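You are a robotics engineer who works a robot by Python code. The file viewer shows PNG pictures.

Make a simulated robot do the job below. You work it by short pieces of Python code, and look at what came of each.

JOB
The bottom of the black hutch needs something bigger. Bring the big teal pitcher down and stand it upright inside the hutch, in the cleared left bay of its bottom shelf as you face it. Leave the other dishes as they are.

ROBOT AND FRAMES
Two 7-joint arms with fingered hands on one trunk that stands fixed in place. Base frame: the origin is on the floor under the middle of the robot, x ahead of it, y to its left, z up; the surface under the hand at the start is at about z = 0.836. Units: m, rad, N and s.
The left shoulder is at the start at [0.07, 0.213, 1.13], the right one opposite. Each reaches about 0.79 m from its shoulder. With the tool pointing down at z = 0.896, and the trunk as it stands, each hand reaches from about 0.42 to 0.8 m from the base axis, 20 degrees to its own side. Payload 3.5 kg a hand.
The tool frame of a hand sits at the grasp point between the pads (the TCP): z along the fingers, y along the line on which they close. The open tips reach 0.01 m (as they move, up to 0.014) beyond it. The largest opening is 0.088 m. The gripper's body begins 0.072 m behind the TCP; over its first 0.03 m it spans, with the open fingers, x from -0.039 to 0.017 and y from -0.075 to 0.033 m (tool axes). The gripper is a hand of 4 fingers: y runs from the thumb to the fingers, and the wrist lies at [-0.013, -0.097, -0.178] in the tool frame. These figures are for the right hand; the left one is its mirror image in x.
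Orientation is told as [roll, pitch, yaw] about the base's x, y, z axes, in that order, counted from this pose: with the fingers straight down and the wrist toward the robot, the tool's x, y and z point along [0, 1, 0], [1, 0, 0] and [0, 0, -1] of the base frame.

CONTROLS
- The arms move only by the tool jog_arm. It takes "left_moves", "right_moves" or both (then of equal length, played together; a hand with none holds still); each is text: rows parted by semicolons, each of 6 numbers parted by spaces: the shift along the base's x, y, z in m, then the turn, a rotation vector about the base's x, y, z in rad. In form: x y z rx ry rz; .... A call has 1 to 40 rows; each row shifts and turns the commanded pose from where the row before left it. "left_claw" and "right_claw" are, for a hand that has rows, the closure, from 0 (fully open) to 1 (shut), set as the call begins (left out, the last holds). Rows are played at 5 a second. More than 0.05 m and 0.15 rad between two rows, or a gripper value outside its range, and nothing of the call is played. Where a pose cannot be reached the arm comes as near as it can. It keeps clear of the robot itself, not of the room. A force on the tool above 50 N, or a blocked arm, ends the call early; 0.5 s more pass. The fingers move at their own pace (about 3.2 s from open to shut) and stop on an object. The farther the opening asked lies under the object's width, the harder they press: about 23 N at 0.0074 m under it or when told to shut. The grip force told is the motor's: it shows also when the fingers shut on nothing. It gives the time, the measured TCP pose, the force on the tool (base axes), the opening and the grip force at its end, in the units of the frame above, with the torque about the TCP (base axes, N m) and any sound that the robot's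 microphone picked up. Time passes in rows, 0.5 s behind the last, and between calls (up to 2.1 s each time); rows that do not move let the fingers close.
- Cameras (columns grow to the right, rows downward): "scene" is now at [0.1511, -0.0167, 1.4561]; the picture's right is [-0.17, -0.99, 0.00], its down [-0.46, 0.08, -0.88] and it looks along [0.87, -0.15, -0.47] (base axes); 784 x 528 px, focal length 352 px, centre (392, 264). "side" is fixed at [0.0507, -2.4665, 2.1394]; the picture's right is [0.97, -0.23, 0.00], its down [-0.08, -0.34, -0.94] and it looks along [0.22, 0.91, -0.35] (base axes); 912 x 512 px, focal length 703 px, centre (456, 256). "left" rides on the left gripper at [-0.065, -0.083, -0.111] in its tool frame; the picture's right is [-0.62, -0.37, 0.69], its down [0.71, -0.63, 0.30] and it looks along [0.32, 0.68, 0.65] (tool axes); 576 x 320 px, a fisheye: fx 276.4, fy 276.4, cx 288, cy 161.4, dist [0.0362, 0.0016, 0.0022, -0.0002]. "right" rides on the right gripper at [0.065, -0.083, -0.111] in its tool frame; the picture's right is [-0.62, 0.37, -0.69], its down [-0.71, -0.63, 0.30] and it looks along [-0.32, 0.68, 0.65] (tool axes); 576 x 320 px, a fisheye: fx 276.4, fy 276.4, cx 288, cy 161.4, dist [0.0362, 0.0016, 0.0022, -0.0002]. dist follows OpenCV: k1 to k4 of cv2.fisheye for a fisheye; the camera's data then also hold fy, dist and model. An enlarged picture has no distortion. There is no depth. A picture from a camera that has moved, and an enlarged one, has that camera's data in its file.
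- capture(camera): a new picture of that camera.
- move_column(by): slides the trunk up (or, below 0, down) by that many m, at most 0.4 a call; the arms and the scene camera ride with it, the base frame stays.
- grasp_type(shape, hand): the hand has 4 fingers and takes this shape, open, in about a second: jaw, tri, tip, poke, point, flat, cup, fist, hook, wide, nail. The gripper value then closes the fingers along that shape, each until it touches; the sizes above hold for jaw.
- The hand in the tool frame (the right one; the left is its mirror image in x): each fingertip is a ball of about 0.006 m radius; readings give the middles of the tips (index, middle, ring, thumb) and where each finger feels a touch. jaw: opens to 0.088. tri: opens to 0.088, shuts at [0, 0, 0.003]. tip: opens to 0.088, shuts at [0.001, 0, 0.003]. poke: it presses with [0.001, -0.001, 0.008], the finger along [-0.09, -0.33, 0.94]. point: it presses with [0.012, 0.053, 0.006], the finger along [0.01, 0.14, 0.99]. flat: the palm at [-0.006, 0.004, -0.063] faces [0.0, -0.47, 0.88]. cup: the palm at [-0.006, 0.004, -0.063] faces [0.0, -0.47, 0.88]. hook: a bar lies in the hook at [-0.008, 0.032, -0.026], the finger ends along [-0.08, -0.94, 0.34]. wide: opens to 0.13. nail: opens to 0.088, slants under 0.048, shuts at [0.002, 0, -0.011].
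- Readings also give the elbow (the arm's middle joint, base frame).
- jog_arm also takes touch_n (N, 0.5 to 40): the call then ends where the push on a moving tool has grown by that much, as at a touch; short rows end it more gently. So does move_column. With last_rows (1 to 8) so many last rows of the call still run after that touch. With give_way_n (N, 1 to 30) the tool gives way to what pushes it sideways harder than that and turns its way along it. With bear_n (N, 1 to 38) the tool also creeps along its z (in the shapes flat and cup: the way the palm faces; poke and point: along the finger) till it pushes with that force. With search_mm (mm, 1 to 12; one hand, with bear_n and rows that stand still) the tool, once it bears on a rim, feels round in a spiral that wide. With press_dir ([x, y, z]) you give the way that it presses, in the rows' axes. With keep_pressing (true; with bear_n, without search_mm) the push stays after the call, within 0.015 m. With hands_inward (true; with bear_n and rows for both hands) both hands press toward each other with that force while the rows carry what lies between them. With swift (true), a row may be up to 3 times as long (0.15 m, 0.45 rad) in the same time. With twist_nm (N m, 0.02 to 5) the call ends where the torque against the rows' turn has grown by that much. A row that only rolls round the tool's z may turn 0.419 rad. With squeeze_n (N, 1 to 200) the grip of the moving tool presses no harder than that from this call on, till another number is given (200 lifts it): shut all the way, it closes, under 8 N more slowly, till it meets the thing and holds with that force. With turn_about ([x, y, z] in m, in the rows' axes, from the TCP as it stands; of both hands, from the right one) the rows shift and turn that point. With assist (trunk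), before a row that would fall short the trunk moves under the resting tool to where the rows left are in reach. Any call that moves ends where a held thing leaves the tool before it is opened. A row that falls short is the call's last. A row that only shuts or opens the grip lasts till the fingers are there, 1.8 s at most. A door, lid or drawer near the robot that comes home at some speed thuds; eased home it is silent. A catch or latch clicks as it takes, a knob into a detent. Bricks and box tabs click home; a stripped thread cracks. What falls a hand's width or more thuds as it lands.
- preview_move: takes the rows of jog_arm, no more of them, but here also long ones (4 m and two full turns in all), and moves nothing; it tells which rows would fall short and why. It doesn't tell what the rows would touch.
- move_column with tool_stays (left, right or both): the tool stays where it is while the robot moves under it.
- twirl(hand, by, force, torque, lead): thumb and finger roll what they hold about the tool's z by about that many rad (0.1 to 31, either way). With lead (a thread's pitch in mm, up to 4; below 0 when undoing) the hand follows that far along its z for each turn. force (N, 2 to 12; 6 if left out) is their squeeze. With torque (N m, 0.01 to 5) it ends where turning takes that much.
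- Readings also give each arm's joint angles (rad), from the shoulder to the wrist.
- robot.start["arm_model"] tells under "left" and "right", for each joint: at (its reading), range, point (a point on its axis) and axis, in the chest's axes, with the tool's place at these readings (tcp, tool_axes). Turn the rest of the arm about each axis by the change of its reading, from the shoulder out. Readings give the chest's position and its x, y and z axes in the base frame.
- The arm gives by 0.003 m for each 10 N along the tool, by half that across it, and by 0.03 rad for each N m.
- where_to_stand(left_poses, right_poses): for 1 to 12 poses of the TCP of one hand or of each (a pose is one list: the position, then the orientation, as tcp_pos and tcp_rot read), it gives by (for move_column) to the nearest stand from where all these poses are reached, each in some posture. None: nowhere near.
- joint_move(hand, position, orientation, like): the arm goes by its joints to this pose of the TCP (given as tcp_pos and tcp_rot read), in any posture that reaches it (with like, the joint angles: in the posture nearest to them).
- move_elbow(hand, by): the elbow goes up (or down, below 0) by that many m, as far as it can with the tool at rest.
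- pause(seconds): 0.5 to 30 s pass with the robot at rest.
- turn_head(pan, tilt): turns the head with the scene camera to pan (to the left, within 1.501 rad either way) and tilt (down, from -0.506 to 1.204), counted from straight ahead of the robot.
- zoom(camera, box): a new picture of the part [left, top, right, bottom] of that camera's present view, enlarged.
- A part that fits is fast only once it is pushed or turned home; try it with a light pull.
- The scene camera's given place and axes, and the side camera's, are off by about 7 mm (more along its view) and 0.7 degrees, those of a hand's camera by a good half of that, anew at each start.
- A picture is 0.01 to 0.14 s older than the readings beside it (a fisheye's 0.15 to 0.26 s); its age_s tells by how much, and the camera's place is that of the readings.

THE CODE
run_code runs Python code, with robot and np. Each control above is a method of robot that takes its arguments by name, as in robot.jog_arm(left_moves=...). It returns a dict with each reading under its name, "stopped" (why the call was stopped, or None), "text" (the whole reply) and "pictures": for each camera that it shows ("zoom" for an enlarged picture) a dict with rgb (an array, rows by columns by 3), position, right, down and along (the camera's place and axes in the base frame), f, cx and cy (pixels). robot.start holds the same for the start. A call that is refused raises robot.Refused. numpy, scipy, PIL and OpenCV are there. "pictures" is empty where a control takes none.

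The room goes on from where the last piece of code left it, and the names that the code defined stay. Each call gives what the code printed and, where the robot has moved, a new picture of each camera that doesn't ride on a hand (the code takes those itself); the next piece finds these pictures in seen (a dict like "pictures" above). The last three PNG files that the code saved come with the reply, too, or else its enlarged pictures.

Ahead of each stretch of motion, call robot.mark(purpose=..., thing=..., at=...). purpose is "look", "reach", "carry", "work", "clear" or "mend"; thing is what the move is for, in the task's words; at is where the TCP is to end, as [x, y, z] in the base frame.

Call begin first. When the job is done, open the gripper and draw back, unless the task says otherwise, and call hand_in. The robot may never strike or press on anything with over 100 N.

Request:
begin()

```text
The code runs in /workdir/runs/start0.
t: 0.0
left_tcp_pos: [0.5186, 0.2172, 1.417]
left_tcp_rot: [0.002, 0.002, 0.0]
left_force: [0.2, -0.3, 0.3]
left_ft_torque: [0.01, -0.01, 0.0]
left_finger_gap: 0.0875
left_grasp_force: 0.1
left_shape: jaw
left_fingertips: [[-0.0046, 0.0493, 0.0013], [0.008, 0.0502, 0.003], [0.0221, 0.0502, 0.0001], [0.0003, -0.0503, 0.001]]
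left_joint angles: [2.752, 0.065, -0.028, 0.508, -0.328, -1.599, 0.258]
left_elbow: [0.2104, 0.234, 1.3929]
right_tcp_pos: [0.5042, -0.2493, 1.3887]
right_tcp_rot: [-0.002, 0.002, 0.0]
right_force: [1.0, -0.7, 0.0]
right_ft_torque: [0.03, -0.02, 0.02]
right_finger_gap: 0.0876
right_grasp_force: 0.0
right_shape: jaw
right_fingertips: [[0.0045, 0.0494, 0.0019], [-0.0085, 0.0496, 0.0026], [-0.0222, 0.05, 0.0001], [0.0003, -0.05, 0.0009]]
right_joint angles: [2.885, 0.103, -0.218, 0.792, -0.717, -1.405, 0.496]
right_elbow: [0.1723, -0.2497, 1.4069]
trunk travel left (down, up): [-0.693, 0.147]
chest position: [0.0029, -0.0004, 1.1293]
chest axes: [[1.0, 0.0, -0.0027], [0.0, 1.0, 0.0002], [0.0027, -0.0002, 1.0]]
head pan, tilt: [-0.169, 0.485]
at 0 s; pictures: scene, side
```

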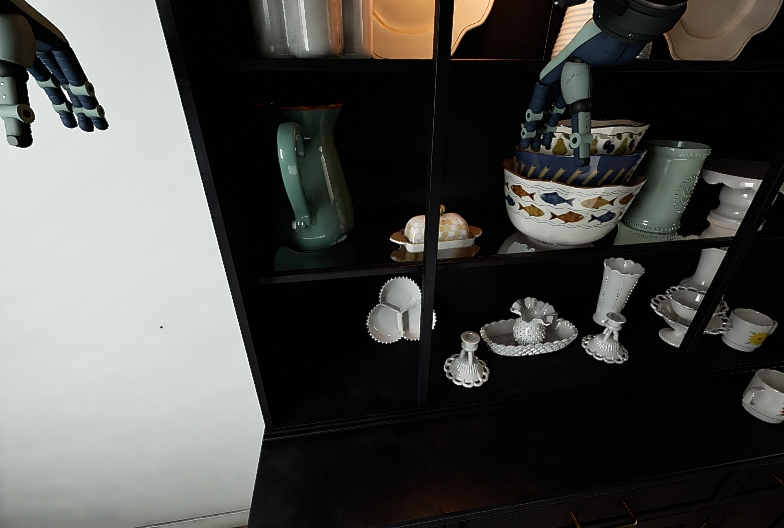

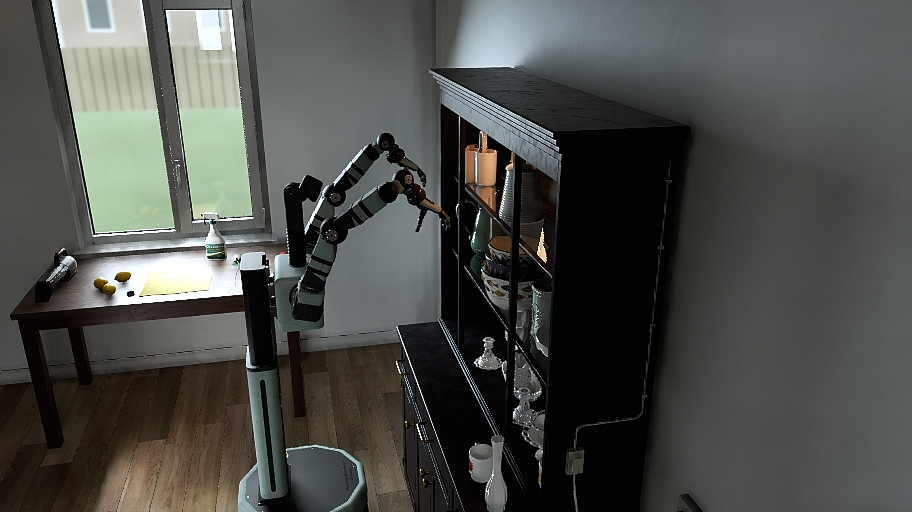

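```python
import numpy as np, cv2
from PIL import Image
print(robot.start.keys())
print(robot.start['arm_model'])
P=robot.start['pictures']
for k,v in P.items(): print(k,{a:b for a,b in v.items() if a!='rgb'})
def gam(rgb,g=0.5): return (255*(rgb/255.)**g).astype(np.uint8)
z1=robot.zoom(camera='scene',box=[210,70,470,300])['pictures']['zoom']
z2=robot.zoom(camera='scene',box=[220,250,520,480])['pictures']['zoom']
z3=robot.zoom(camera='side',box=[390,150,590,400])['pictures']['zoom']
for i,z in enumerate([z1,z2,z3]):
    print(z['rgb'].shape,{a:b for a,b in z.items() if a!='rgb'})
    Image.fromarray(gam(z['rgb'])).save(f'z{i}.png')
```

```text
dict_keys(['stopped', 'text', 't', 'left_tcp_pos', 'left_tcp_rot', 'left_force', 'left_ft_torque', 'left_finger_gap', 'left_grasp_force', 'left_shape', 'left_fingertips', 'left_joint angles', 'left_elbow', 'right_tcp_pos', 'right_tcp_rot', 'right_force', 'right_ft_torque', 'right_finger_gap', 'right_grasp_force', 'right_shape', 'right_fingertips', 'right_joint angles', 'right_elbow', 'trunk travel left (down, up)', 'chest position', 'chest axes', 'head pan, tilt', 'pictures', 'arm_model'])
{'left': {'at': [2.75291, 0.0651, -0.02793, 0.50789, -0.32777, -1.59802, 0.25744], 'range': [[-1.15192, 2.96706], [-0.40143, 2.56563], [-2.56563, 2.56563], [0.03491, 2.51327], [-1.46608, 1.46608], [-2.00713, 2.00713], [-3.00197, 3.00197]], 'point': [[0.0669, 0.1456, 0.0003], [0.0669, 0.2131, 0.0003], [0.1002, 0.2188, 0.0822], [0.2046, 0.2331, 0.2622], [0.3589, 0.2489, 0.423], [0.4134, 0.2306, 0.4669], [0.4466, 0.2305, 0.4231]], 'axis': [[0.0, -1.0, 0.0002], [-0.9264, 0.0001, 0.3765], [-0.3757, -0.0652, -0.9245], [-0.0504, 0.9975, -0.0499], [-0.6259, 0.0074, 0.7798], [-0.2028, -0.9671, -0.1536], [-0.6052, 0.0005, 0.7961]], 'slides': [False, False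, False, False, False, False, False], 'tcp': [0.511, 0.2179, 0.2895], 'tool_axes': [[0.0001, 1.0, -0.0005], [1.0, -0.0001, 0.0043], [0.0043, -0.0005, -1.0]]}, 'right': {'at': [2.88485, 0.10263, -0.21799, 0.79238, -0.71733, -1.40534, 0.49532], 'range': [[-1.15192, 2.96706], [-0.40143, 2.56563], [-2.56563, 2.56563], [0.03491, 2.51327], [-1.46608, 1.46608], [-2.00713, 2.00713], [-3.00197, 3.00197]], 'point': [[0.0669, -0.1452, 0.0004], [0.0669, -0.2127, 0.0004], [0.0891, -0.2218, 0.0856], [0.1679, -0.2491, 0.2768], [0.3411, -0.2967, 0.4097], [0.3982, -0.2628, 0.4382], [0.4315, -0.2628, 0.3945]], 'axis': [[0.0, -1.0, 0.0002], [0.9679, 0.0, -0.2513], [0.25, -0.1023, 0.9628], [0.2344, 0.9712, 0.0424], [0.4816, -0.0782, -0.8729], [0.3785, -0.8798, 0.2876], [0.6053, 0.0001, -0.796]], 'slides': [False, False, False, False, False, False, False], 'tcp': [0.4959, -0.2502, 0.2608], 'tool_axes': [[-0.0001, 1.0, 0.0001], [1.0, 0.0001, 0.0043], [0.0043, 0.0001, -1.0]]}}
scene {'position': array([ 0.1511, -0.0167,  1.4561]), 'right': array([-1.677e-01, -9.858e-01,  3.000e-04]), 'down': array([-0.4619,  0.0783, -0.8835]), 'along': array([ 0.871 , -0.1483, -0.4684]), 'f': 351.5, 'cx': 392.0, 'cy': 264.0, 'age_s': 0.028}
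right {'position': array([ 0.422 , -0.1862,  1.4987]), 'right': array([ 0.3682, -0.6211,  0.6918]), 'down': array([-0.6309, -0.7135, -0.3047]), 'along': array([ 0.6829, -0.3244, -0.6546]), 'f': 276.4, 'cx': 288.0, 'cy': 161.4, 'fy': 276.4, 'dist': array([ 0.0362,  0.0016,  0.0022, -0.0002]), 'model': 'fisheye', 'age_s': 0.203}
left {'position': array([0.4355, 0.1532, 1.5262]), 'right': array([-0.3697, -0.6203, -0.6917]), 'down': array([-0.6306,  0.7143, -0.3035]), 'along': array([ 0.6823,  0.3239, -0.6553]), 'f': 276.4, 'cx': 288.0, 'cy': 161.4, 'fy': 276.4, 'dist': array([ 0.0362,  0.0016,  0.0022, -0.0002]), 'model': 'fisheye', 'age_s': 0.193}
side {'position': array([ 0.0507, -2.4665,  2.1394]), 'right': array([ 0.9727, -0.2321,  0.    ]), 'down': array([-0.0815, -0.3415, -0.9363]), 'along': array([ 0.2174,  0.9108, -0.3511]), 'f': 703.4, 'cx': 456.0, 'cy': 256.0, 'age_s': 0.128}
(528, 784, 3) {'position': array([ 0.1511, -0.0167,  1.4561]), 'right': array([-1.677e-01, -9.858e-01,  3.000e-04]), 'down': array([-0.4619,  0.0783, -0.8835]), 'along': array([ 0.871 , -0.1483, -0.4684]), 'f': 806.9, 'cx': 511.4, 'cy': 445.4, 'age_s': 0.028}
(528, 784, 3) {'position': array([ 0.1511, -0.0167,  1.4561]), 'right': array([-1.677e-01, -9.858e-01,  3.000e-04]), 'down': array([-0.4619,  0.0783, -0.8835]), 'along': array([ 0.871 , -0.1483, -0.4684]), 'f': 806.9, 'cx': 442.5, 'cy': 32.1, 'age_s': 0.028}
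(512, 912, 3) {'position': array([ 0.0507, -2.4665,  2.1394]), 'right': array([ 0.9727, -0.2321,  0.    ]), 'down': array([-0.0815, -0.3415, -0.9363]), 'along': array([ 0.2174,  0.9108, -0.3511]), 'f': 1440.5, 'cx': 386.4, 'cy': 217.1, 'age_s': 0.128}
at 0 s; pictures: z0.png, z1.png, z2.png
```

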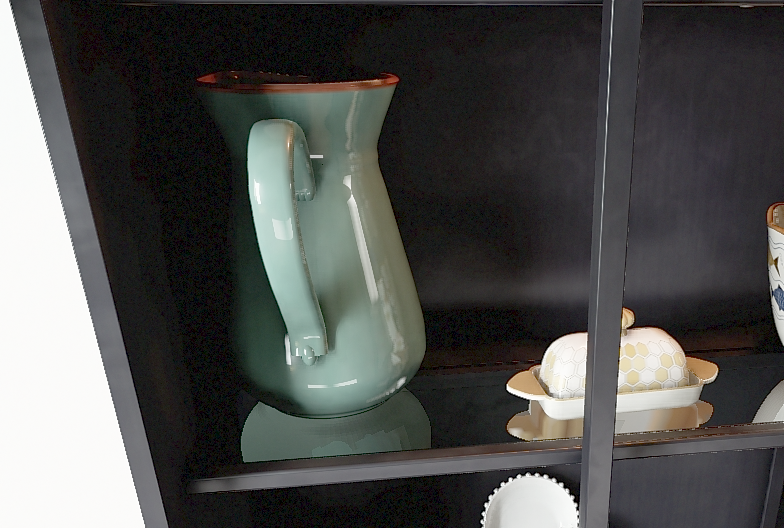

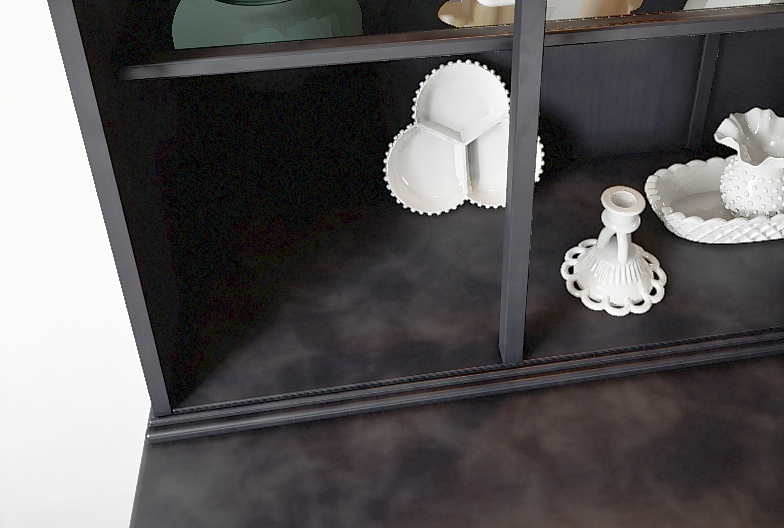

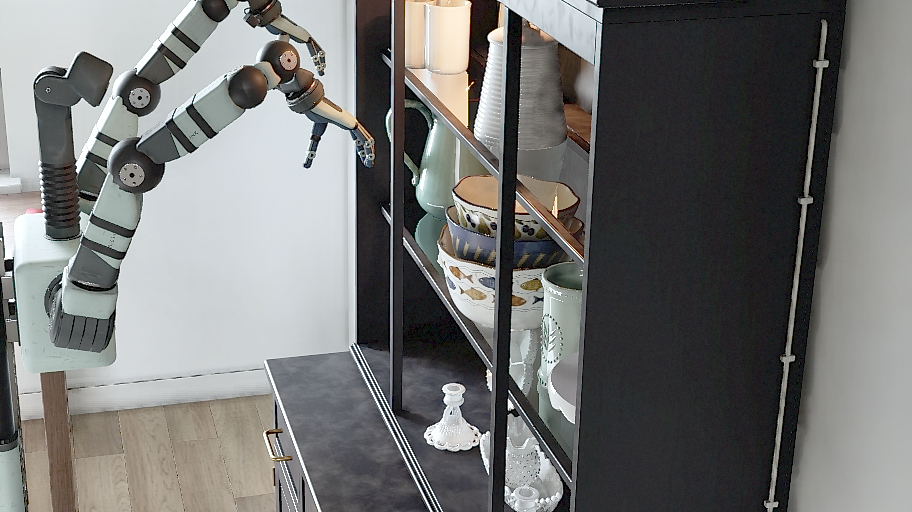

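```python
zs=robot.zoom(camera='side',box=[435,185,515,275])['pictures']['zoom']
Image.fromarray(gam(zs['rgb'])).save('z0.png')
print({a:b for a,b in zs.items() if a!='rgb'})
l=robot.capture(camera='left')['pictures']['left']
r=robot.capture(camera='right')['pictures']['right']
Image.fromarray(gam(np.vstack([l['rgb'],r['rgb']]))).resize((1152,1280)).save('z1.png')
s=robot.capture(camera='scene')['pictures']['scene']
Image.fromarray(gam(s['rgb'],0.45)).resize((1568,1056),Image.LANCZOS).save('z2.png')
```

```text
{'position': array([ 0.0507, -2.4665,  2.1394]), 'right': array([ 0.9727, -0.2321,  0.    ]), 'down': array([-0.0815, -0.3415, -0.9363]), 'along': array([ 0.2174,  0.9108, -0.3511]), 'f': 4001.3, 'cx': 347.9, 'cy': 403.9, 'age_s': 0.128}
at 0 s; pictures: z0.png, z1.png, z2.png
```

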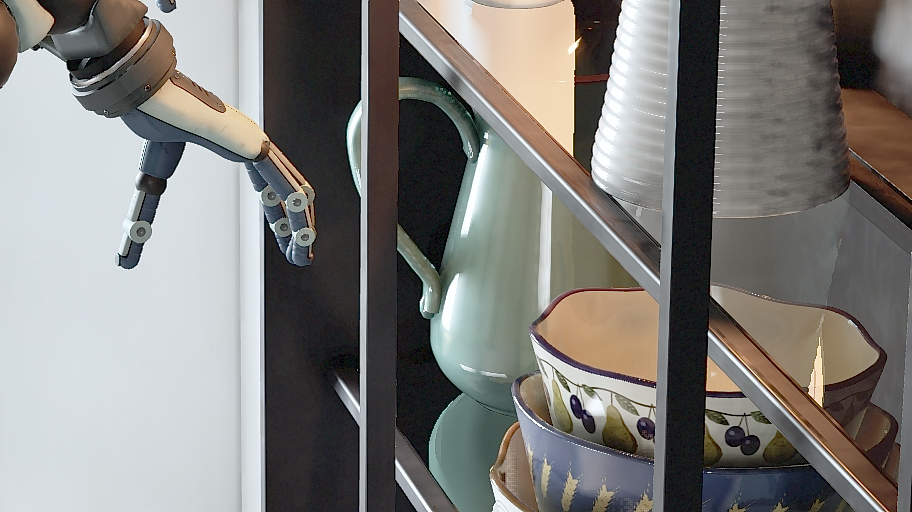

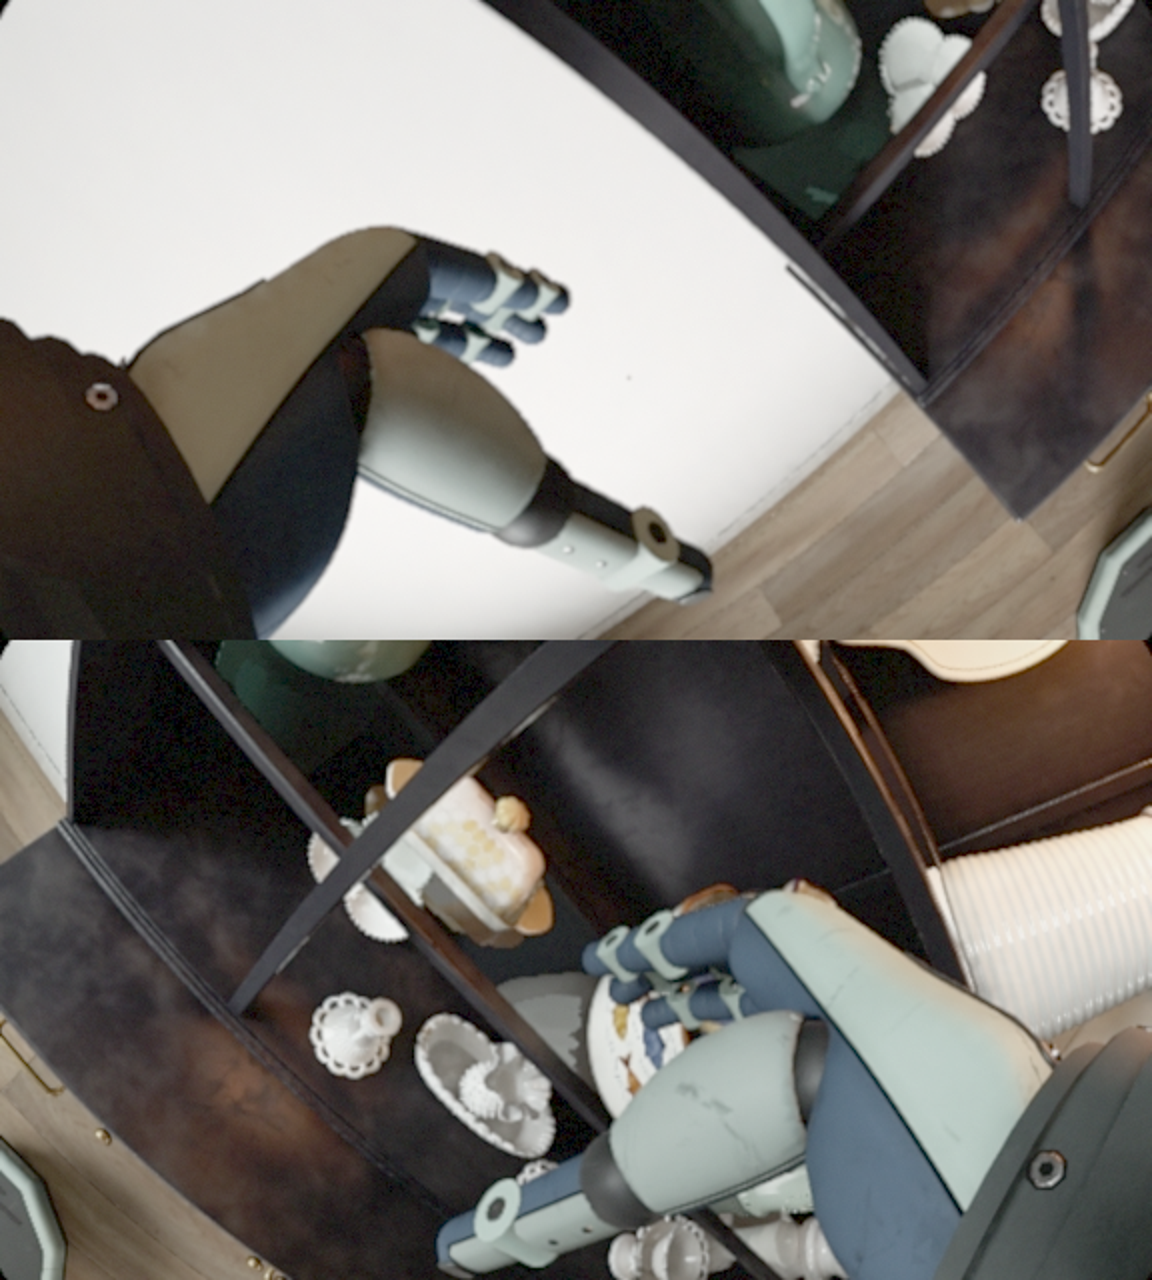

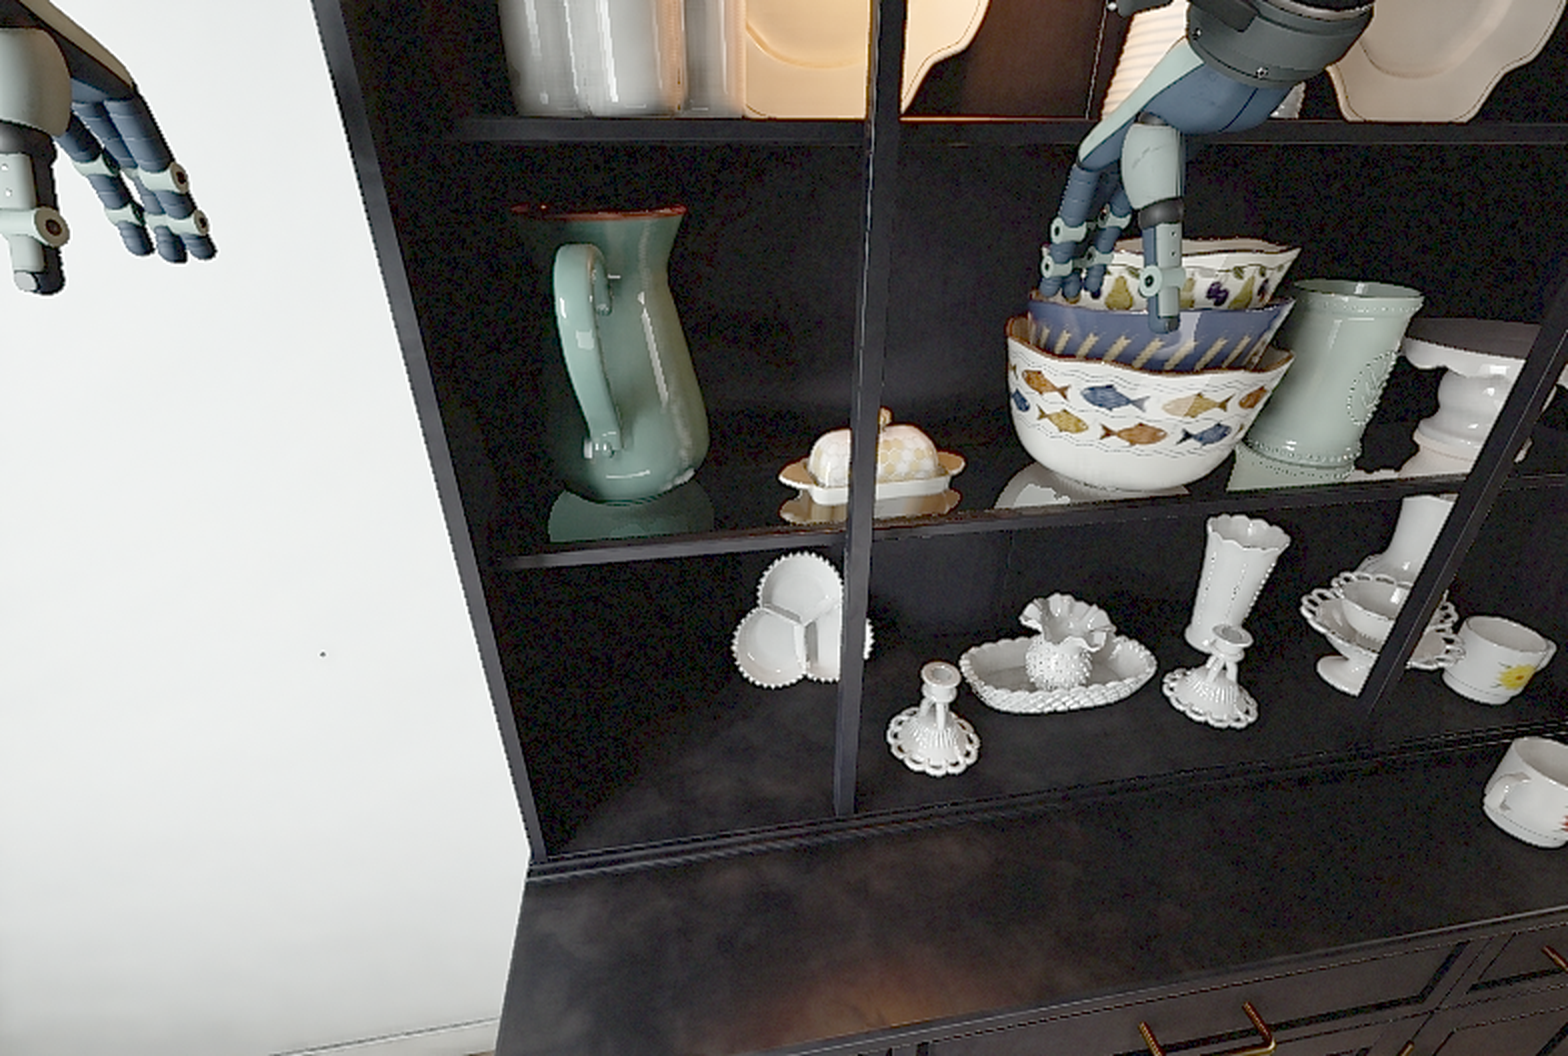

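```python
def ray(c,u,v):
    if c.get('model')=='fisheye':
        K=np.array([[c['f'],0,c['cx']],[0,c['fy'],c['cy']],[0,0,1.]])
        xy=cv2.fisheye.undistortPoints(np.array([[[u,v]]],float),K,np.array(c['dist'],float)).ravel()
    else: xy=np.array([(u-c['cx'])/c['f'],(v-c['cy'])/c['f']])
    d=xy[0]*np.array(c['right'])+xy[1]*np.array(c['down'])+np.array(c['along'])
    return np.array(c['position'],float),d/np.linalg.norm(d)
def tri(*obs):
    A=np.zeros((3,3));b=np.zeros(3);R=[ray(*o) for o in obs]
    for p,d in R:
        M=np.eye(3)-np.outer(d,d);A+=M;b+=M@p
    x=np.linalg.solve(A,b)
    return x.round(4),[round(float(np.linalg.norm(np.cross(x-p,d))),4) for p,d in R]
def hit(c,u,v,ax,val):
    p,d=ray(c,u,v);return (p+d*(val-p[ax])/d[ax]).round(4)
def proj(c,X):
    X=np.atleast_2d(X)-np.array(c['position'])
    q=np.stack([X@np.array(c[k]) for k in('right','down','along')],1)
    if c.get('model')=='fisheye':
        rr=np.hypot(q[:,0],q[:,1]);th=np.arctan2(rr,q[:,2]);k=c['dist']
        td=th*(1+k[0]*th**2+k[1]*th**4+k[2]*th**6+k[3]*th**8)
        return np.stack([c['cx']+c['f']*td*q[:,0]/rr,c['cy']+c['fy']*td*q[:,1]/rr],1)
    return np.stack([c['cx']+c['f']*q[:,0]/q[:,2],c['cy']+c['f']*q[:,1]/q[:,2]],1)
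print('handle low',tri((z1,308,362),(zs,428,317)))
print('handle up att',tri((z1,303,199),(zs,472,159)))
print('hutch corner',tri((z2,150,418),(z3,353,345)), tri((z2,150,418),(z3,353,345),(l,922/2,397/2),(r,66/2,(820-640)/2)))
print('post base',tri((z2,522,364),(z3,393,412)), tri((z2,522,364),(z3,393,412),(l,1086/2,207/2),(r,240/2,(1014-640)/2)))
print('shelf left',tri((z1,188,482),(zs,335,374)))
print('candle top',tri((z2,623,198),(z3,453,387),(r,383/2,(1017-640)/2)))
print('counter corner',tri((z3,265,360),(l,1021/2,518/2)))
print('right thumb',tri((s,582,163),(zs,127,260)))
za=robot.zoom(camera='scene',box=[240,90,380,185])['pictures']['zoom']
zb=robot.zoom(camera='scene',box=[240,180,380,290])['pictures']['zoom']
zc=robot.zoom(camera='left',box=[280,0,500,140])['pictures']['zoom']
for i,z in enumerate([za,zb,zc]):
    print(z['rgb'].shape,{a:b for a,b in z.items() if a!='rgb'})
    Image.fromarray(gam(z['rgb'],0.45)).save(f'z{i}.png')
```

```text
handle low (array([0.7051, 0.0358, 1.236 ]), [0.0026, 0.0026])
handle up att (array([0.7323, 0.0287, 1.3466]), [0.0001, 0.0001])
hutch corner (array([0.6099, 0.1433, 0.8666]), [0.0091, 0.0091]) (array([0.6135, 0.144 , 0.8631]), [0.0086, 0.0104, 0.0038, 0.007])
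post base (array([ 0.6149, -0.167 ,  0.8696]), [0.0037, 0.0037]) (array([ 0.6181, -0.1643,  0.8644]), [0.0055, 0.0052, 0.01, 0.0077])
shelf left (array([0.6607, 0.1219, 1.169 ]), [0.0041, 0.0041])
candle top (array([ 0.6962, -0.2813,  0.9699]), [0.0055, 0.0046, 0.0018])
counter corner (array([0.4297, 0.1544, 0.8409]), [0.0066, 0.0066])
right thumb (array([ 0.4465, -0.2446,  1.3863]), [0.0005, 0.0005])
(528, 784, 3) {'position': array([ 0.1511, -0.0167,  1.4561]), 'right': array([-1.677e-01, -9.858e-01,  3.000e-04]), 'down': array([-0.4619,  0.0783, -0.8835]), 'along': array([ 0.871 , -0.1483, -0.4684]), 'f': 1953.5, 'cx': 847.7, 'cy': 967.1, 'age_s': 0.028}
(528, 784, 3) {'position': array([ 0.1511, -0.0167,  1.4561]), 'right': array([-1.677e-01, -9.858e-01,  3.000e-04]), 'down': array([-0.4619,  0.0783, -0.8835]), 'along': array([ 0.871 , -0.1483, -0.4684]), 'f': 1687.1, 'cx': 785.6, 'cy': 403.2, 'age_s': 0.028}
(576, 576, 3) {'position': array([0.4355, 0.1532, 1.5262]), 'right': array([-0.3697, -0.6203, -0.6917]), 'down': array([-0.6306,  0.7143, -0.3035]), 'along': array([ 0.6823,  0.3239, -0.6553]), 'f': 521.4, 'cx': 16.7, 'cy': 520.8, 'age_s': 0.193}
at 0 s; pictures: z0.png, z1.png, z2.png
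```

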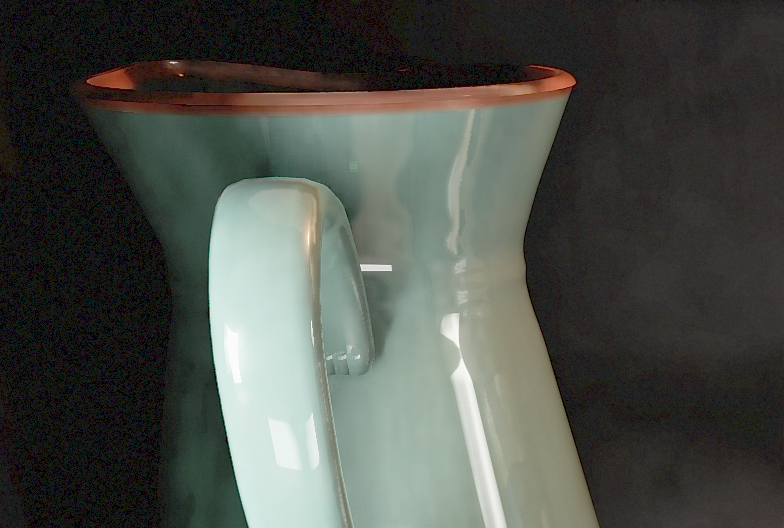

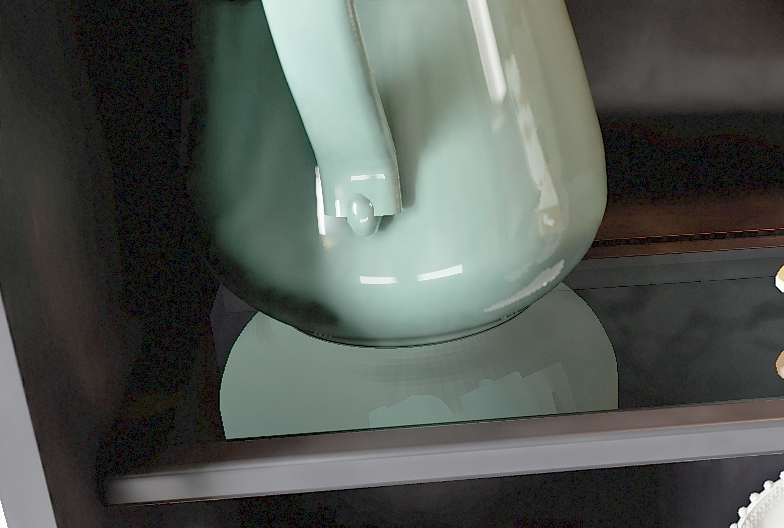

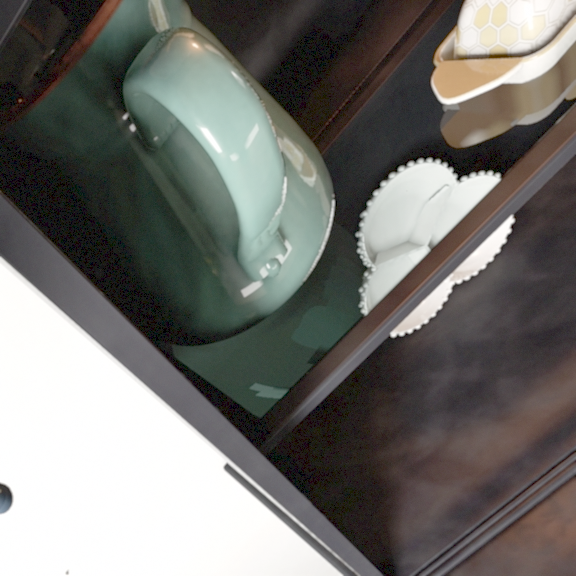

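```python
zd=robot.zoom(camera='left',box=[380,0,576,280])['pictures']['zoom']
ze=robot.zoom(camera='right',box=[0,0,300,200])['pictures']['zoom']
zf=robot.zoom(camera='right',box=[40,0,340,30])['pictures']['zoom']
for i,z in enumerate([zd,ze,zf]):
    print(z['rgb'].shape,{a:b for a,b in z.items() if a!='rgb'})
    Image.fromarray(gam(z['rgb'],0.55)).resize((z['rgb'].shape[1]*2,z['rgb'].shape[0]*2),Image.LANCZOS).save(f'z{i}.png')
```

```text
(576, 576, 3) {'position': array([0.4355, 0.1532, 1.5262]), 'right': array([-0.3697, -0.6203, -0.6917]), 'down': array([-0.6306,  0.7143, -0.3035]), 'along': array([ 0.6823,  0.3239, -0.6553]), 'f': 202.1, 'cx': 142.5, 'cy': 433.1, 'age_s': 0.193}
(576, 576, 3) {'position': array([ 0.422 , -0.1862,  1.4987]), 'right': array([ 0.3682, -0.6211,  0.6918]), 'down': array([-0.6309, -0.7135, -0.3047]), 'along': array([ 0.6829, -0.3244, -0.6546]), 'f': 244.4, 'cx': 524.0, 'cy': 524.0, 'age_s': 0.203}
(576, 576, 3) {'position': array([ 0.422 , -0.1862,  1.4987]), 'right': array([ 0.3682, -0.6211,  0.6918]), 'down': array([-0.6309, -0.7135, -0.3047]), 'along': array([ 0.6829, -0.3244, -0.6546]), 'f': 360.2, 'cx': 499.4, 'cy': 543.3, 'age_s': 0.203}
at 0 s; pictures: z0.png, z1.png, z2.png
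```

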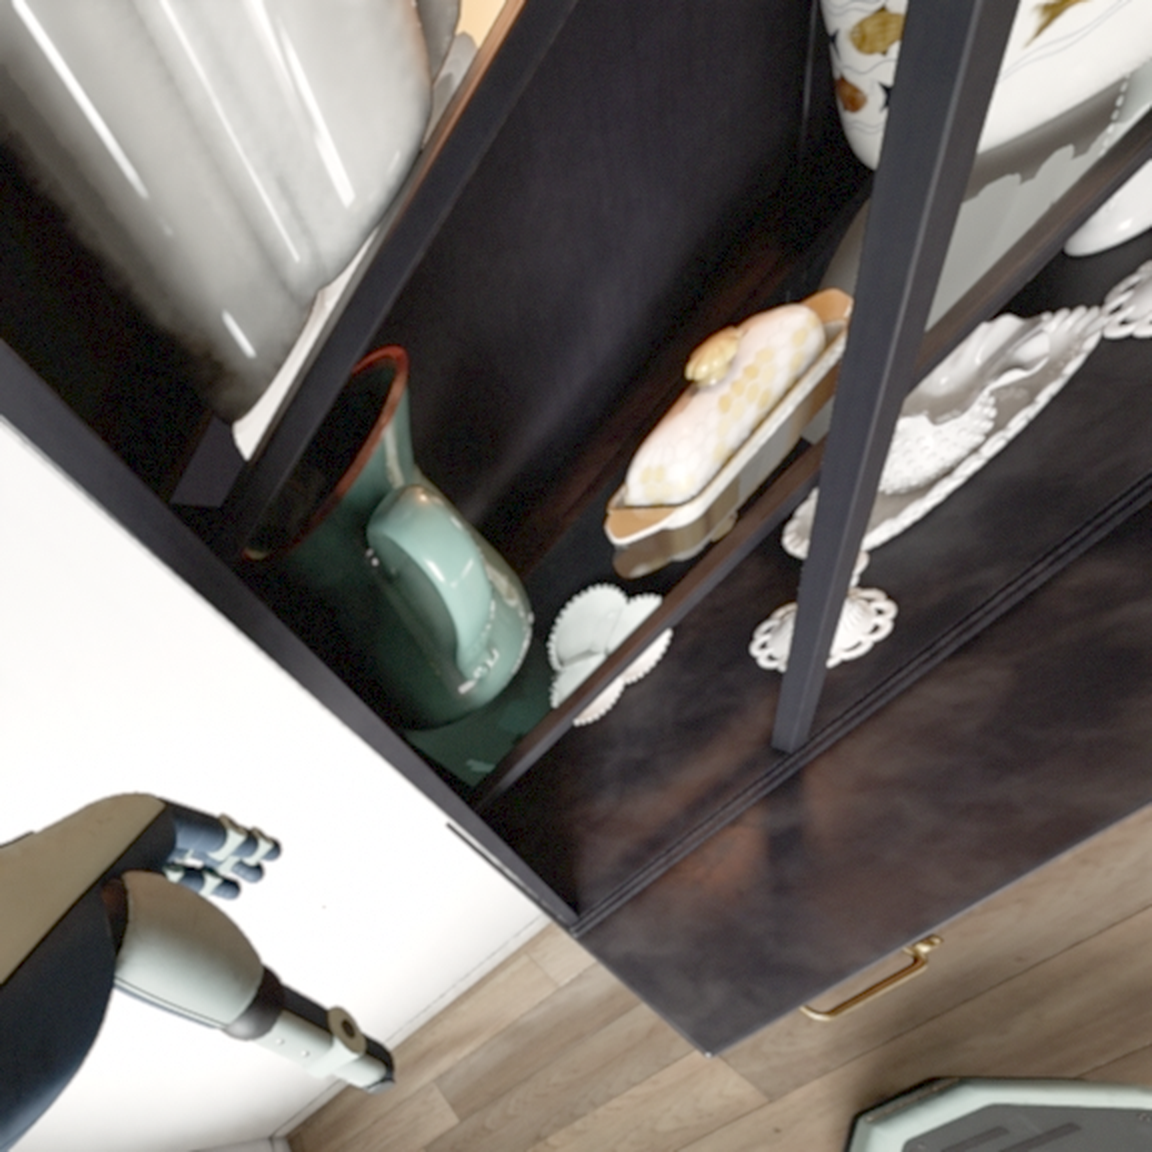

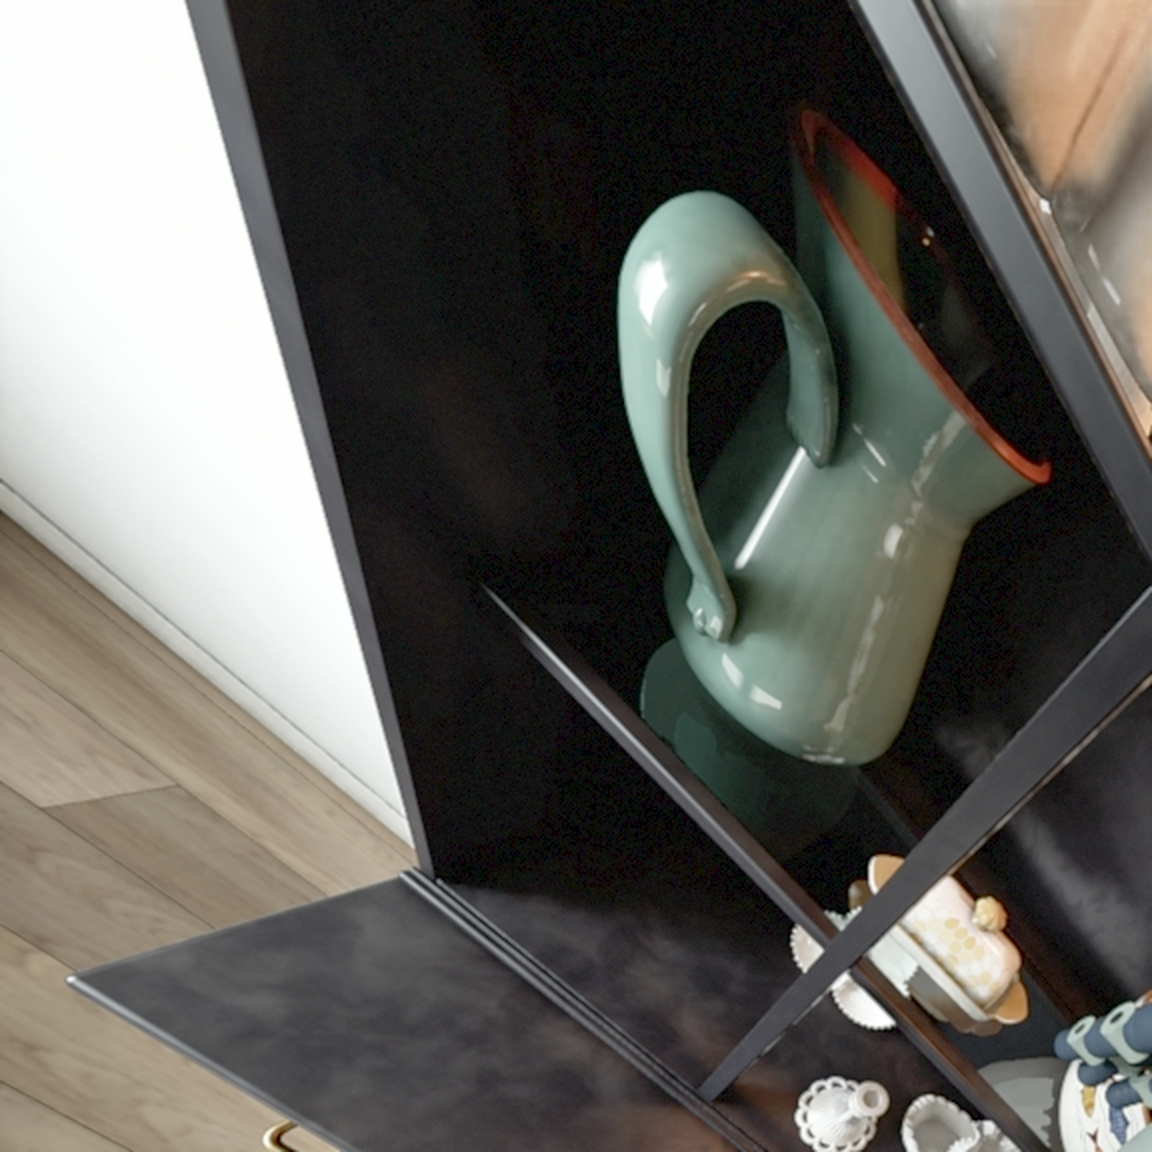

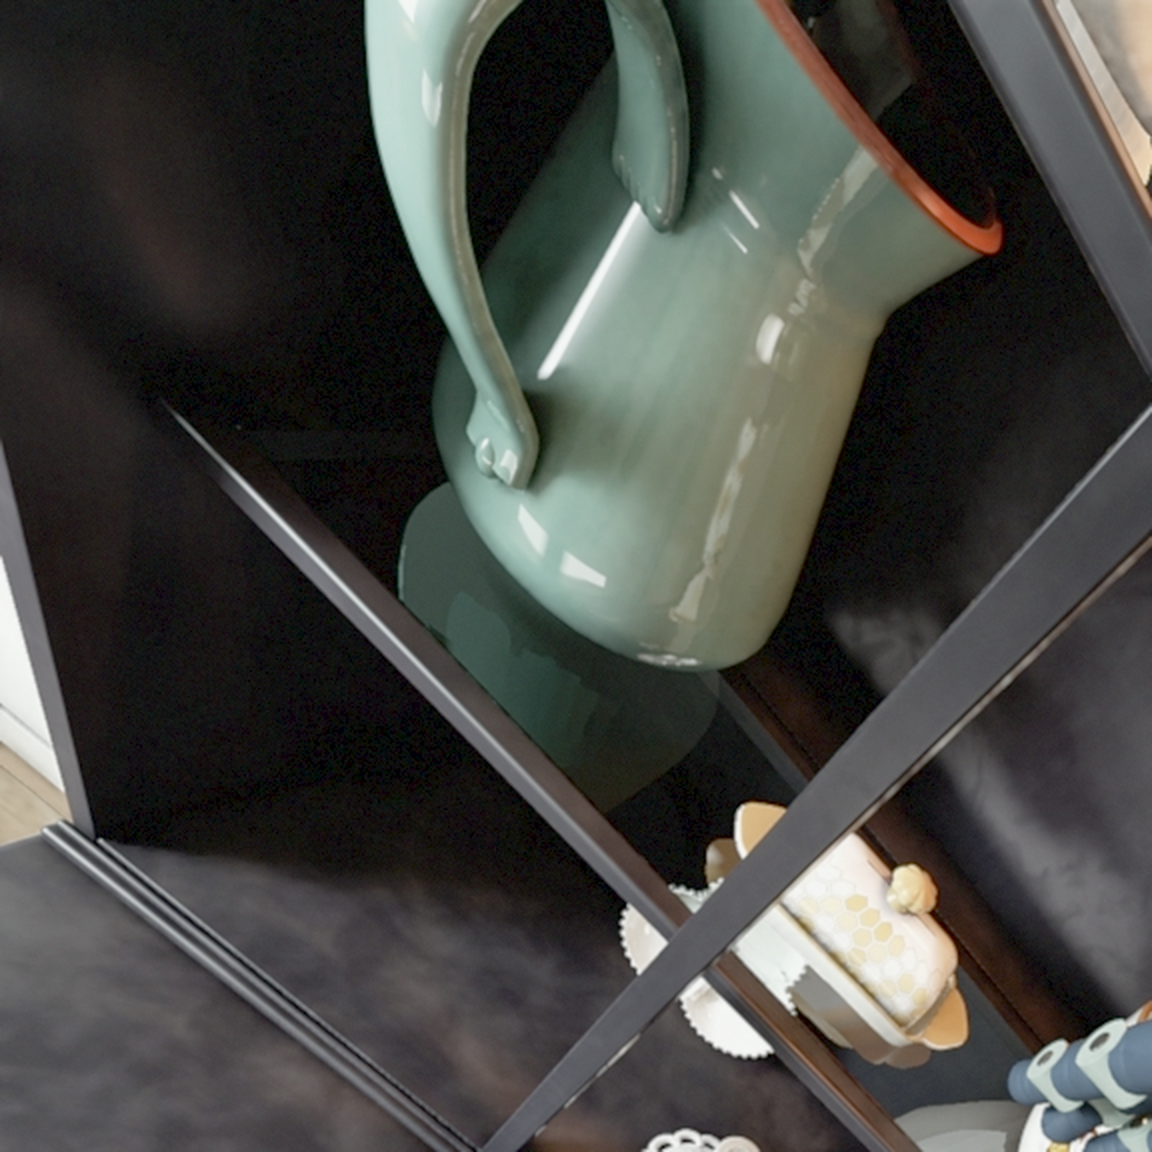

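```python
zg=robot.zoom(camera='side',box=[385,300,535,385])['pictures']['zoom']
zh=robot.zoom(camera='scene',box=[245,325,505,450])['pictures']['zoom']
zi=robot.zoom(camera='right',box=[60,0,260,5])['pictures']['zoom']
for i,z in enumerate([zg,zh,zi]):
    print(z['rgb'].shape,{a:b for a,b in z.items() if a!='rgb'})
    Image.fromarray(gam(z['rgb'],0.5)).resize((z['rgb'].shape[1]*2,z['rgb'].shape[0]*2),Image.LANCZOS).save(f'z{i}.png')
```

```text
(512, 912, 3) {'position': array([ 0.0507, -2.4665,  2.1394]), 'right': array([ 0.9727, -0.2321,  0.    ]), 'down': array([-0.0815, -0.3415, -0.9363]), 'along': array([ 0.2174,  0.9108, -0.3511]), 'f': 4236.7, 'cx': 431.9, 'cy': -265.0, 'age_s': 0.128}
(528, 784, 3) {'position': array([ 0.1511, -0.0167,  1.4561]), 'right': array([-1.677e-01, -9.858e-01,  3.000e-04]), 'down': array([-0.4619,  0.0783, -0.8835]), 'along': array([ 0.871 , -0.1483, -0.4684]), 'f': 1059.9, 'cx': 443.3, 'cy': -108.4, 'age_s': 0.028}
(576, 576, 3) {'position': array([ 0.422 , -0.1862,  1.4987]), 'right': array([ 0.3682, -0.6211,  0.6918]), 'down': array([-0.6309, -0.7135, -0.3047]), 'along': array([ 0.6829, -0.3244, -0.6546]), 'f': 529.0, 'cx': 635.4, 'cy': 679.0, 'age_s': 0.203}
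at 0 s; pictures: z0.png, z1.png, z2.png
```

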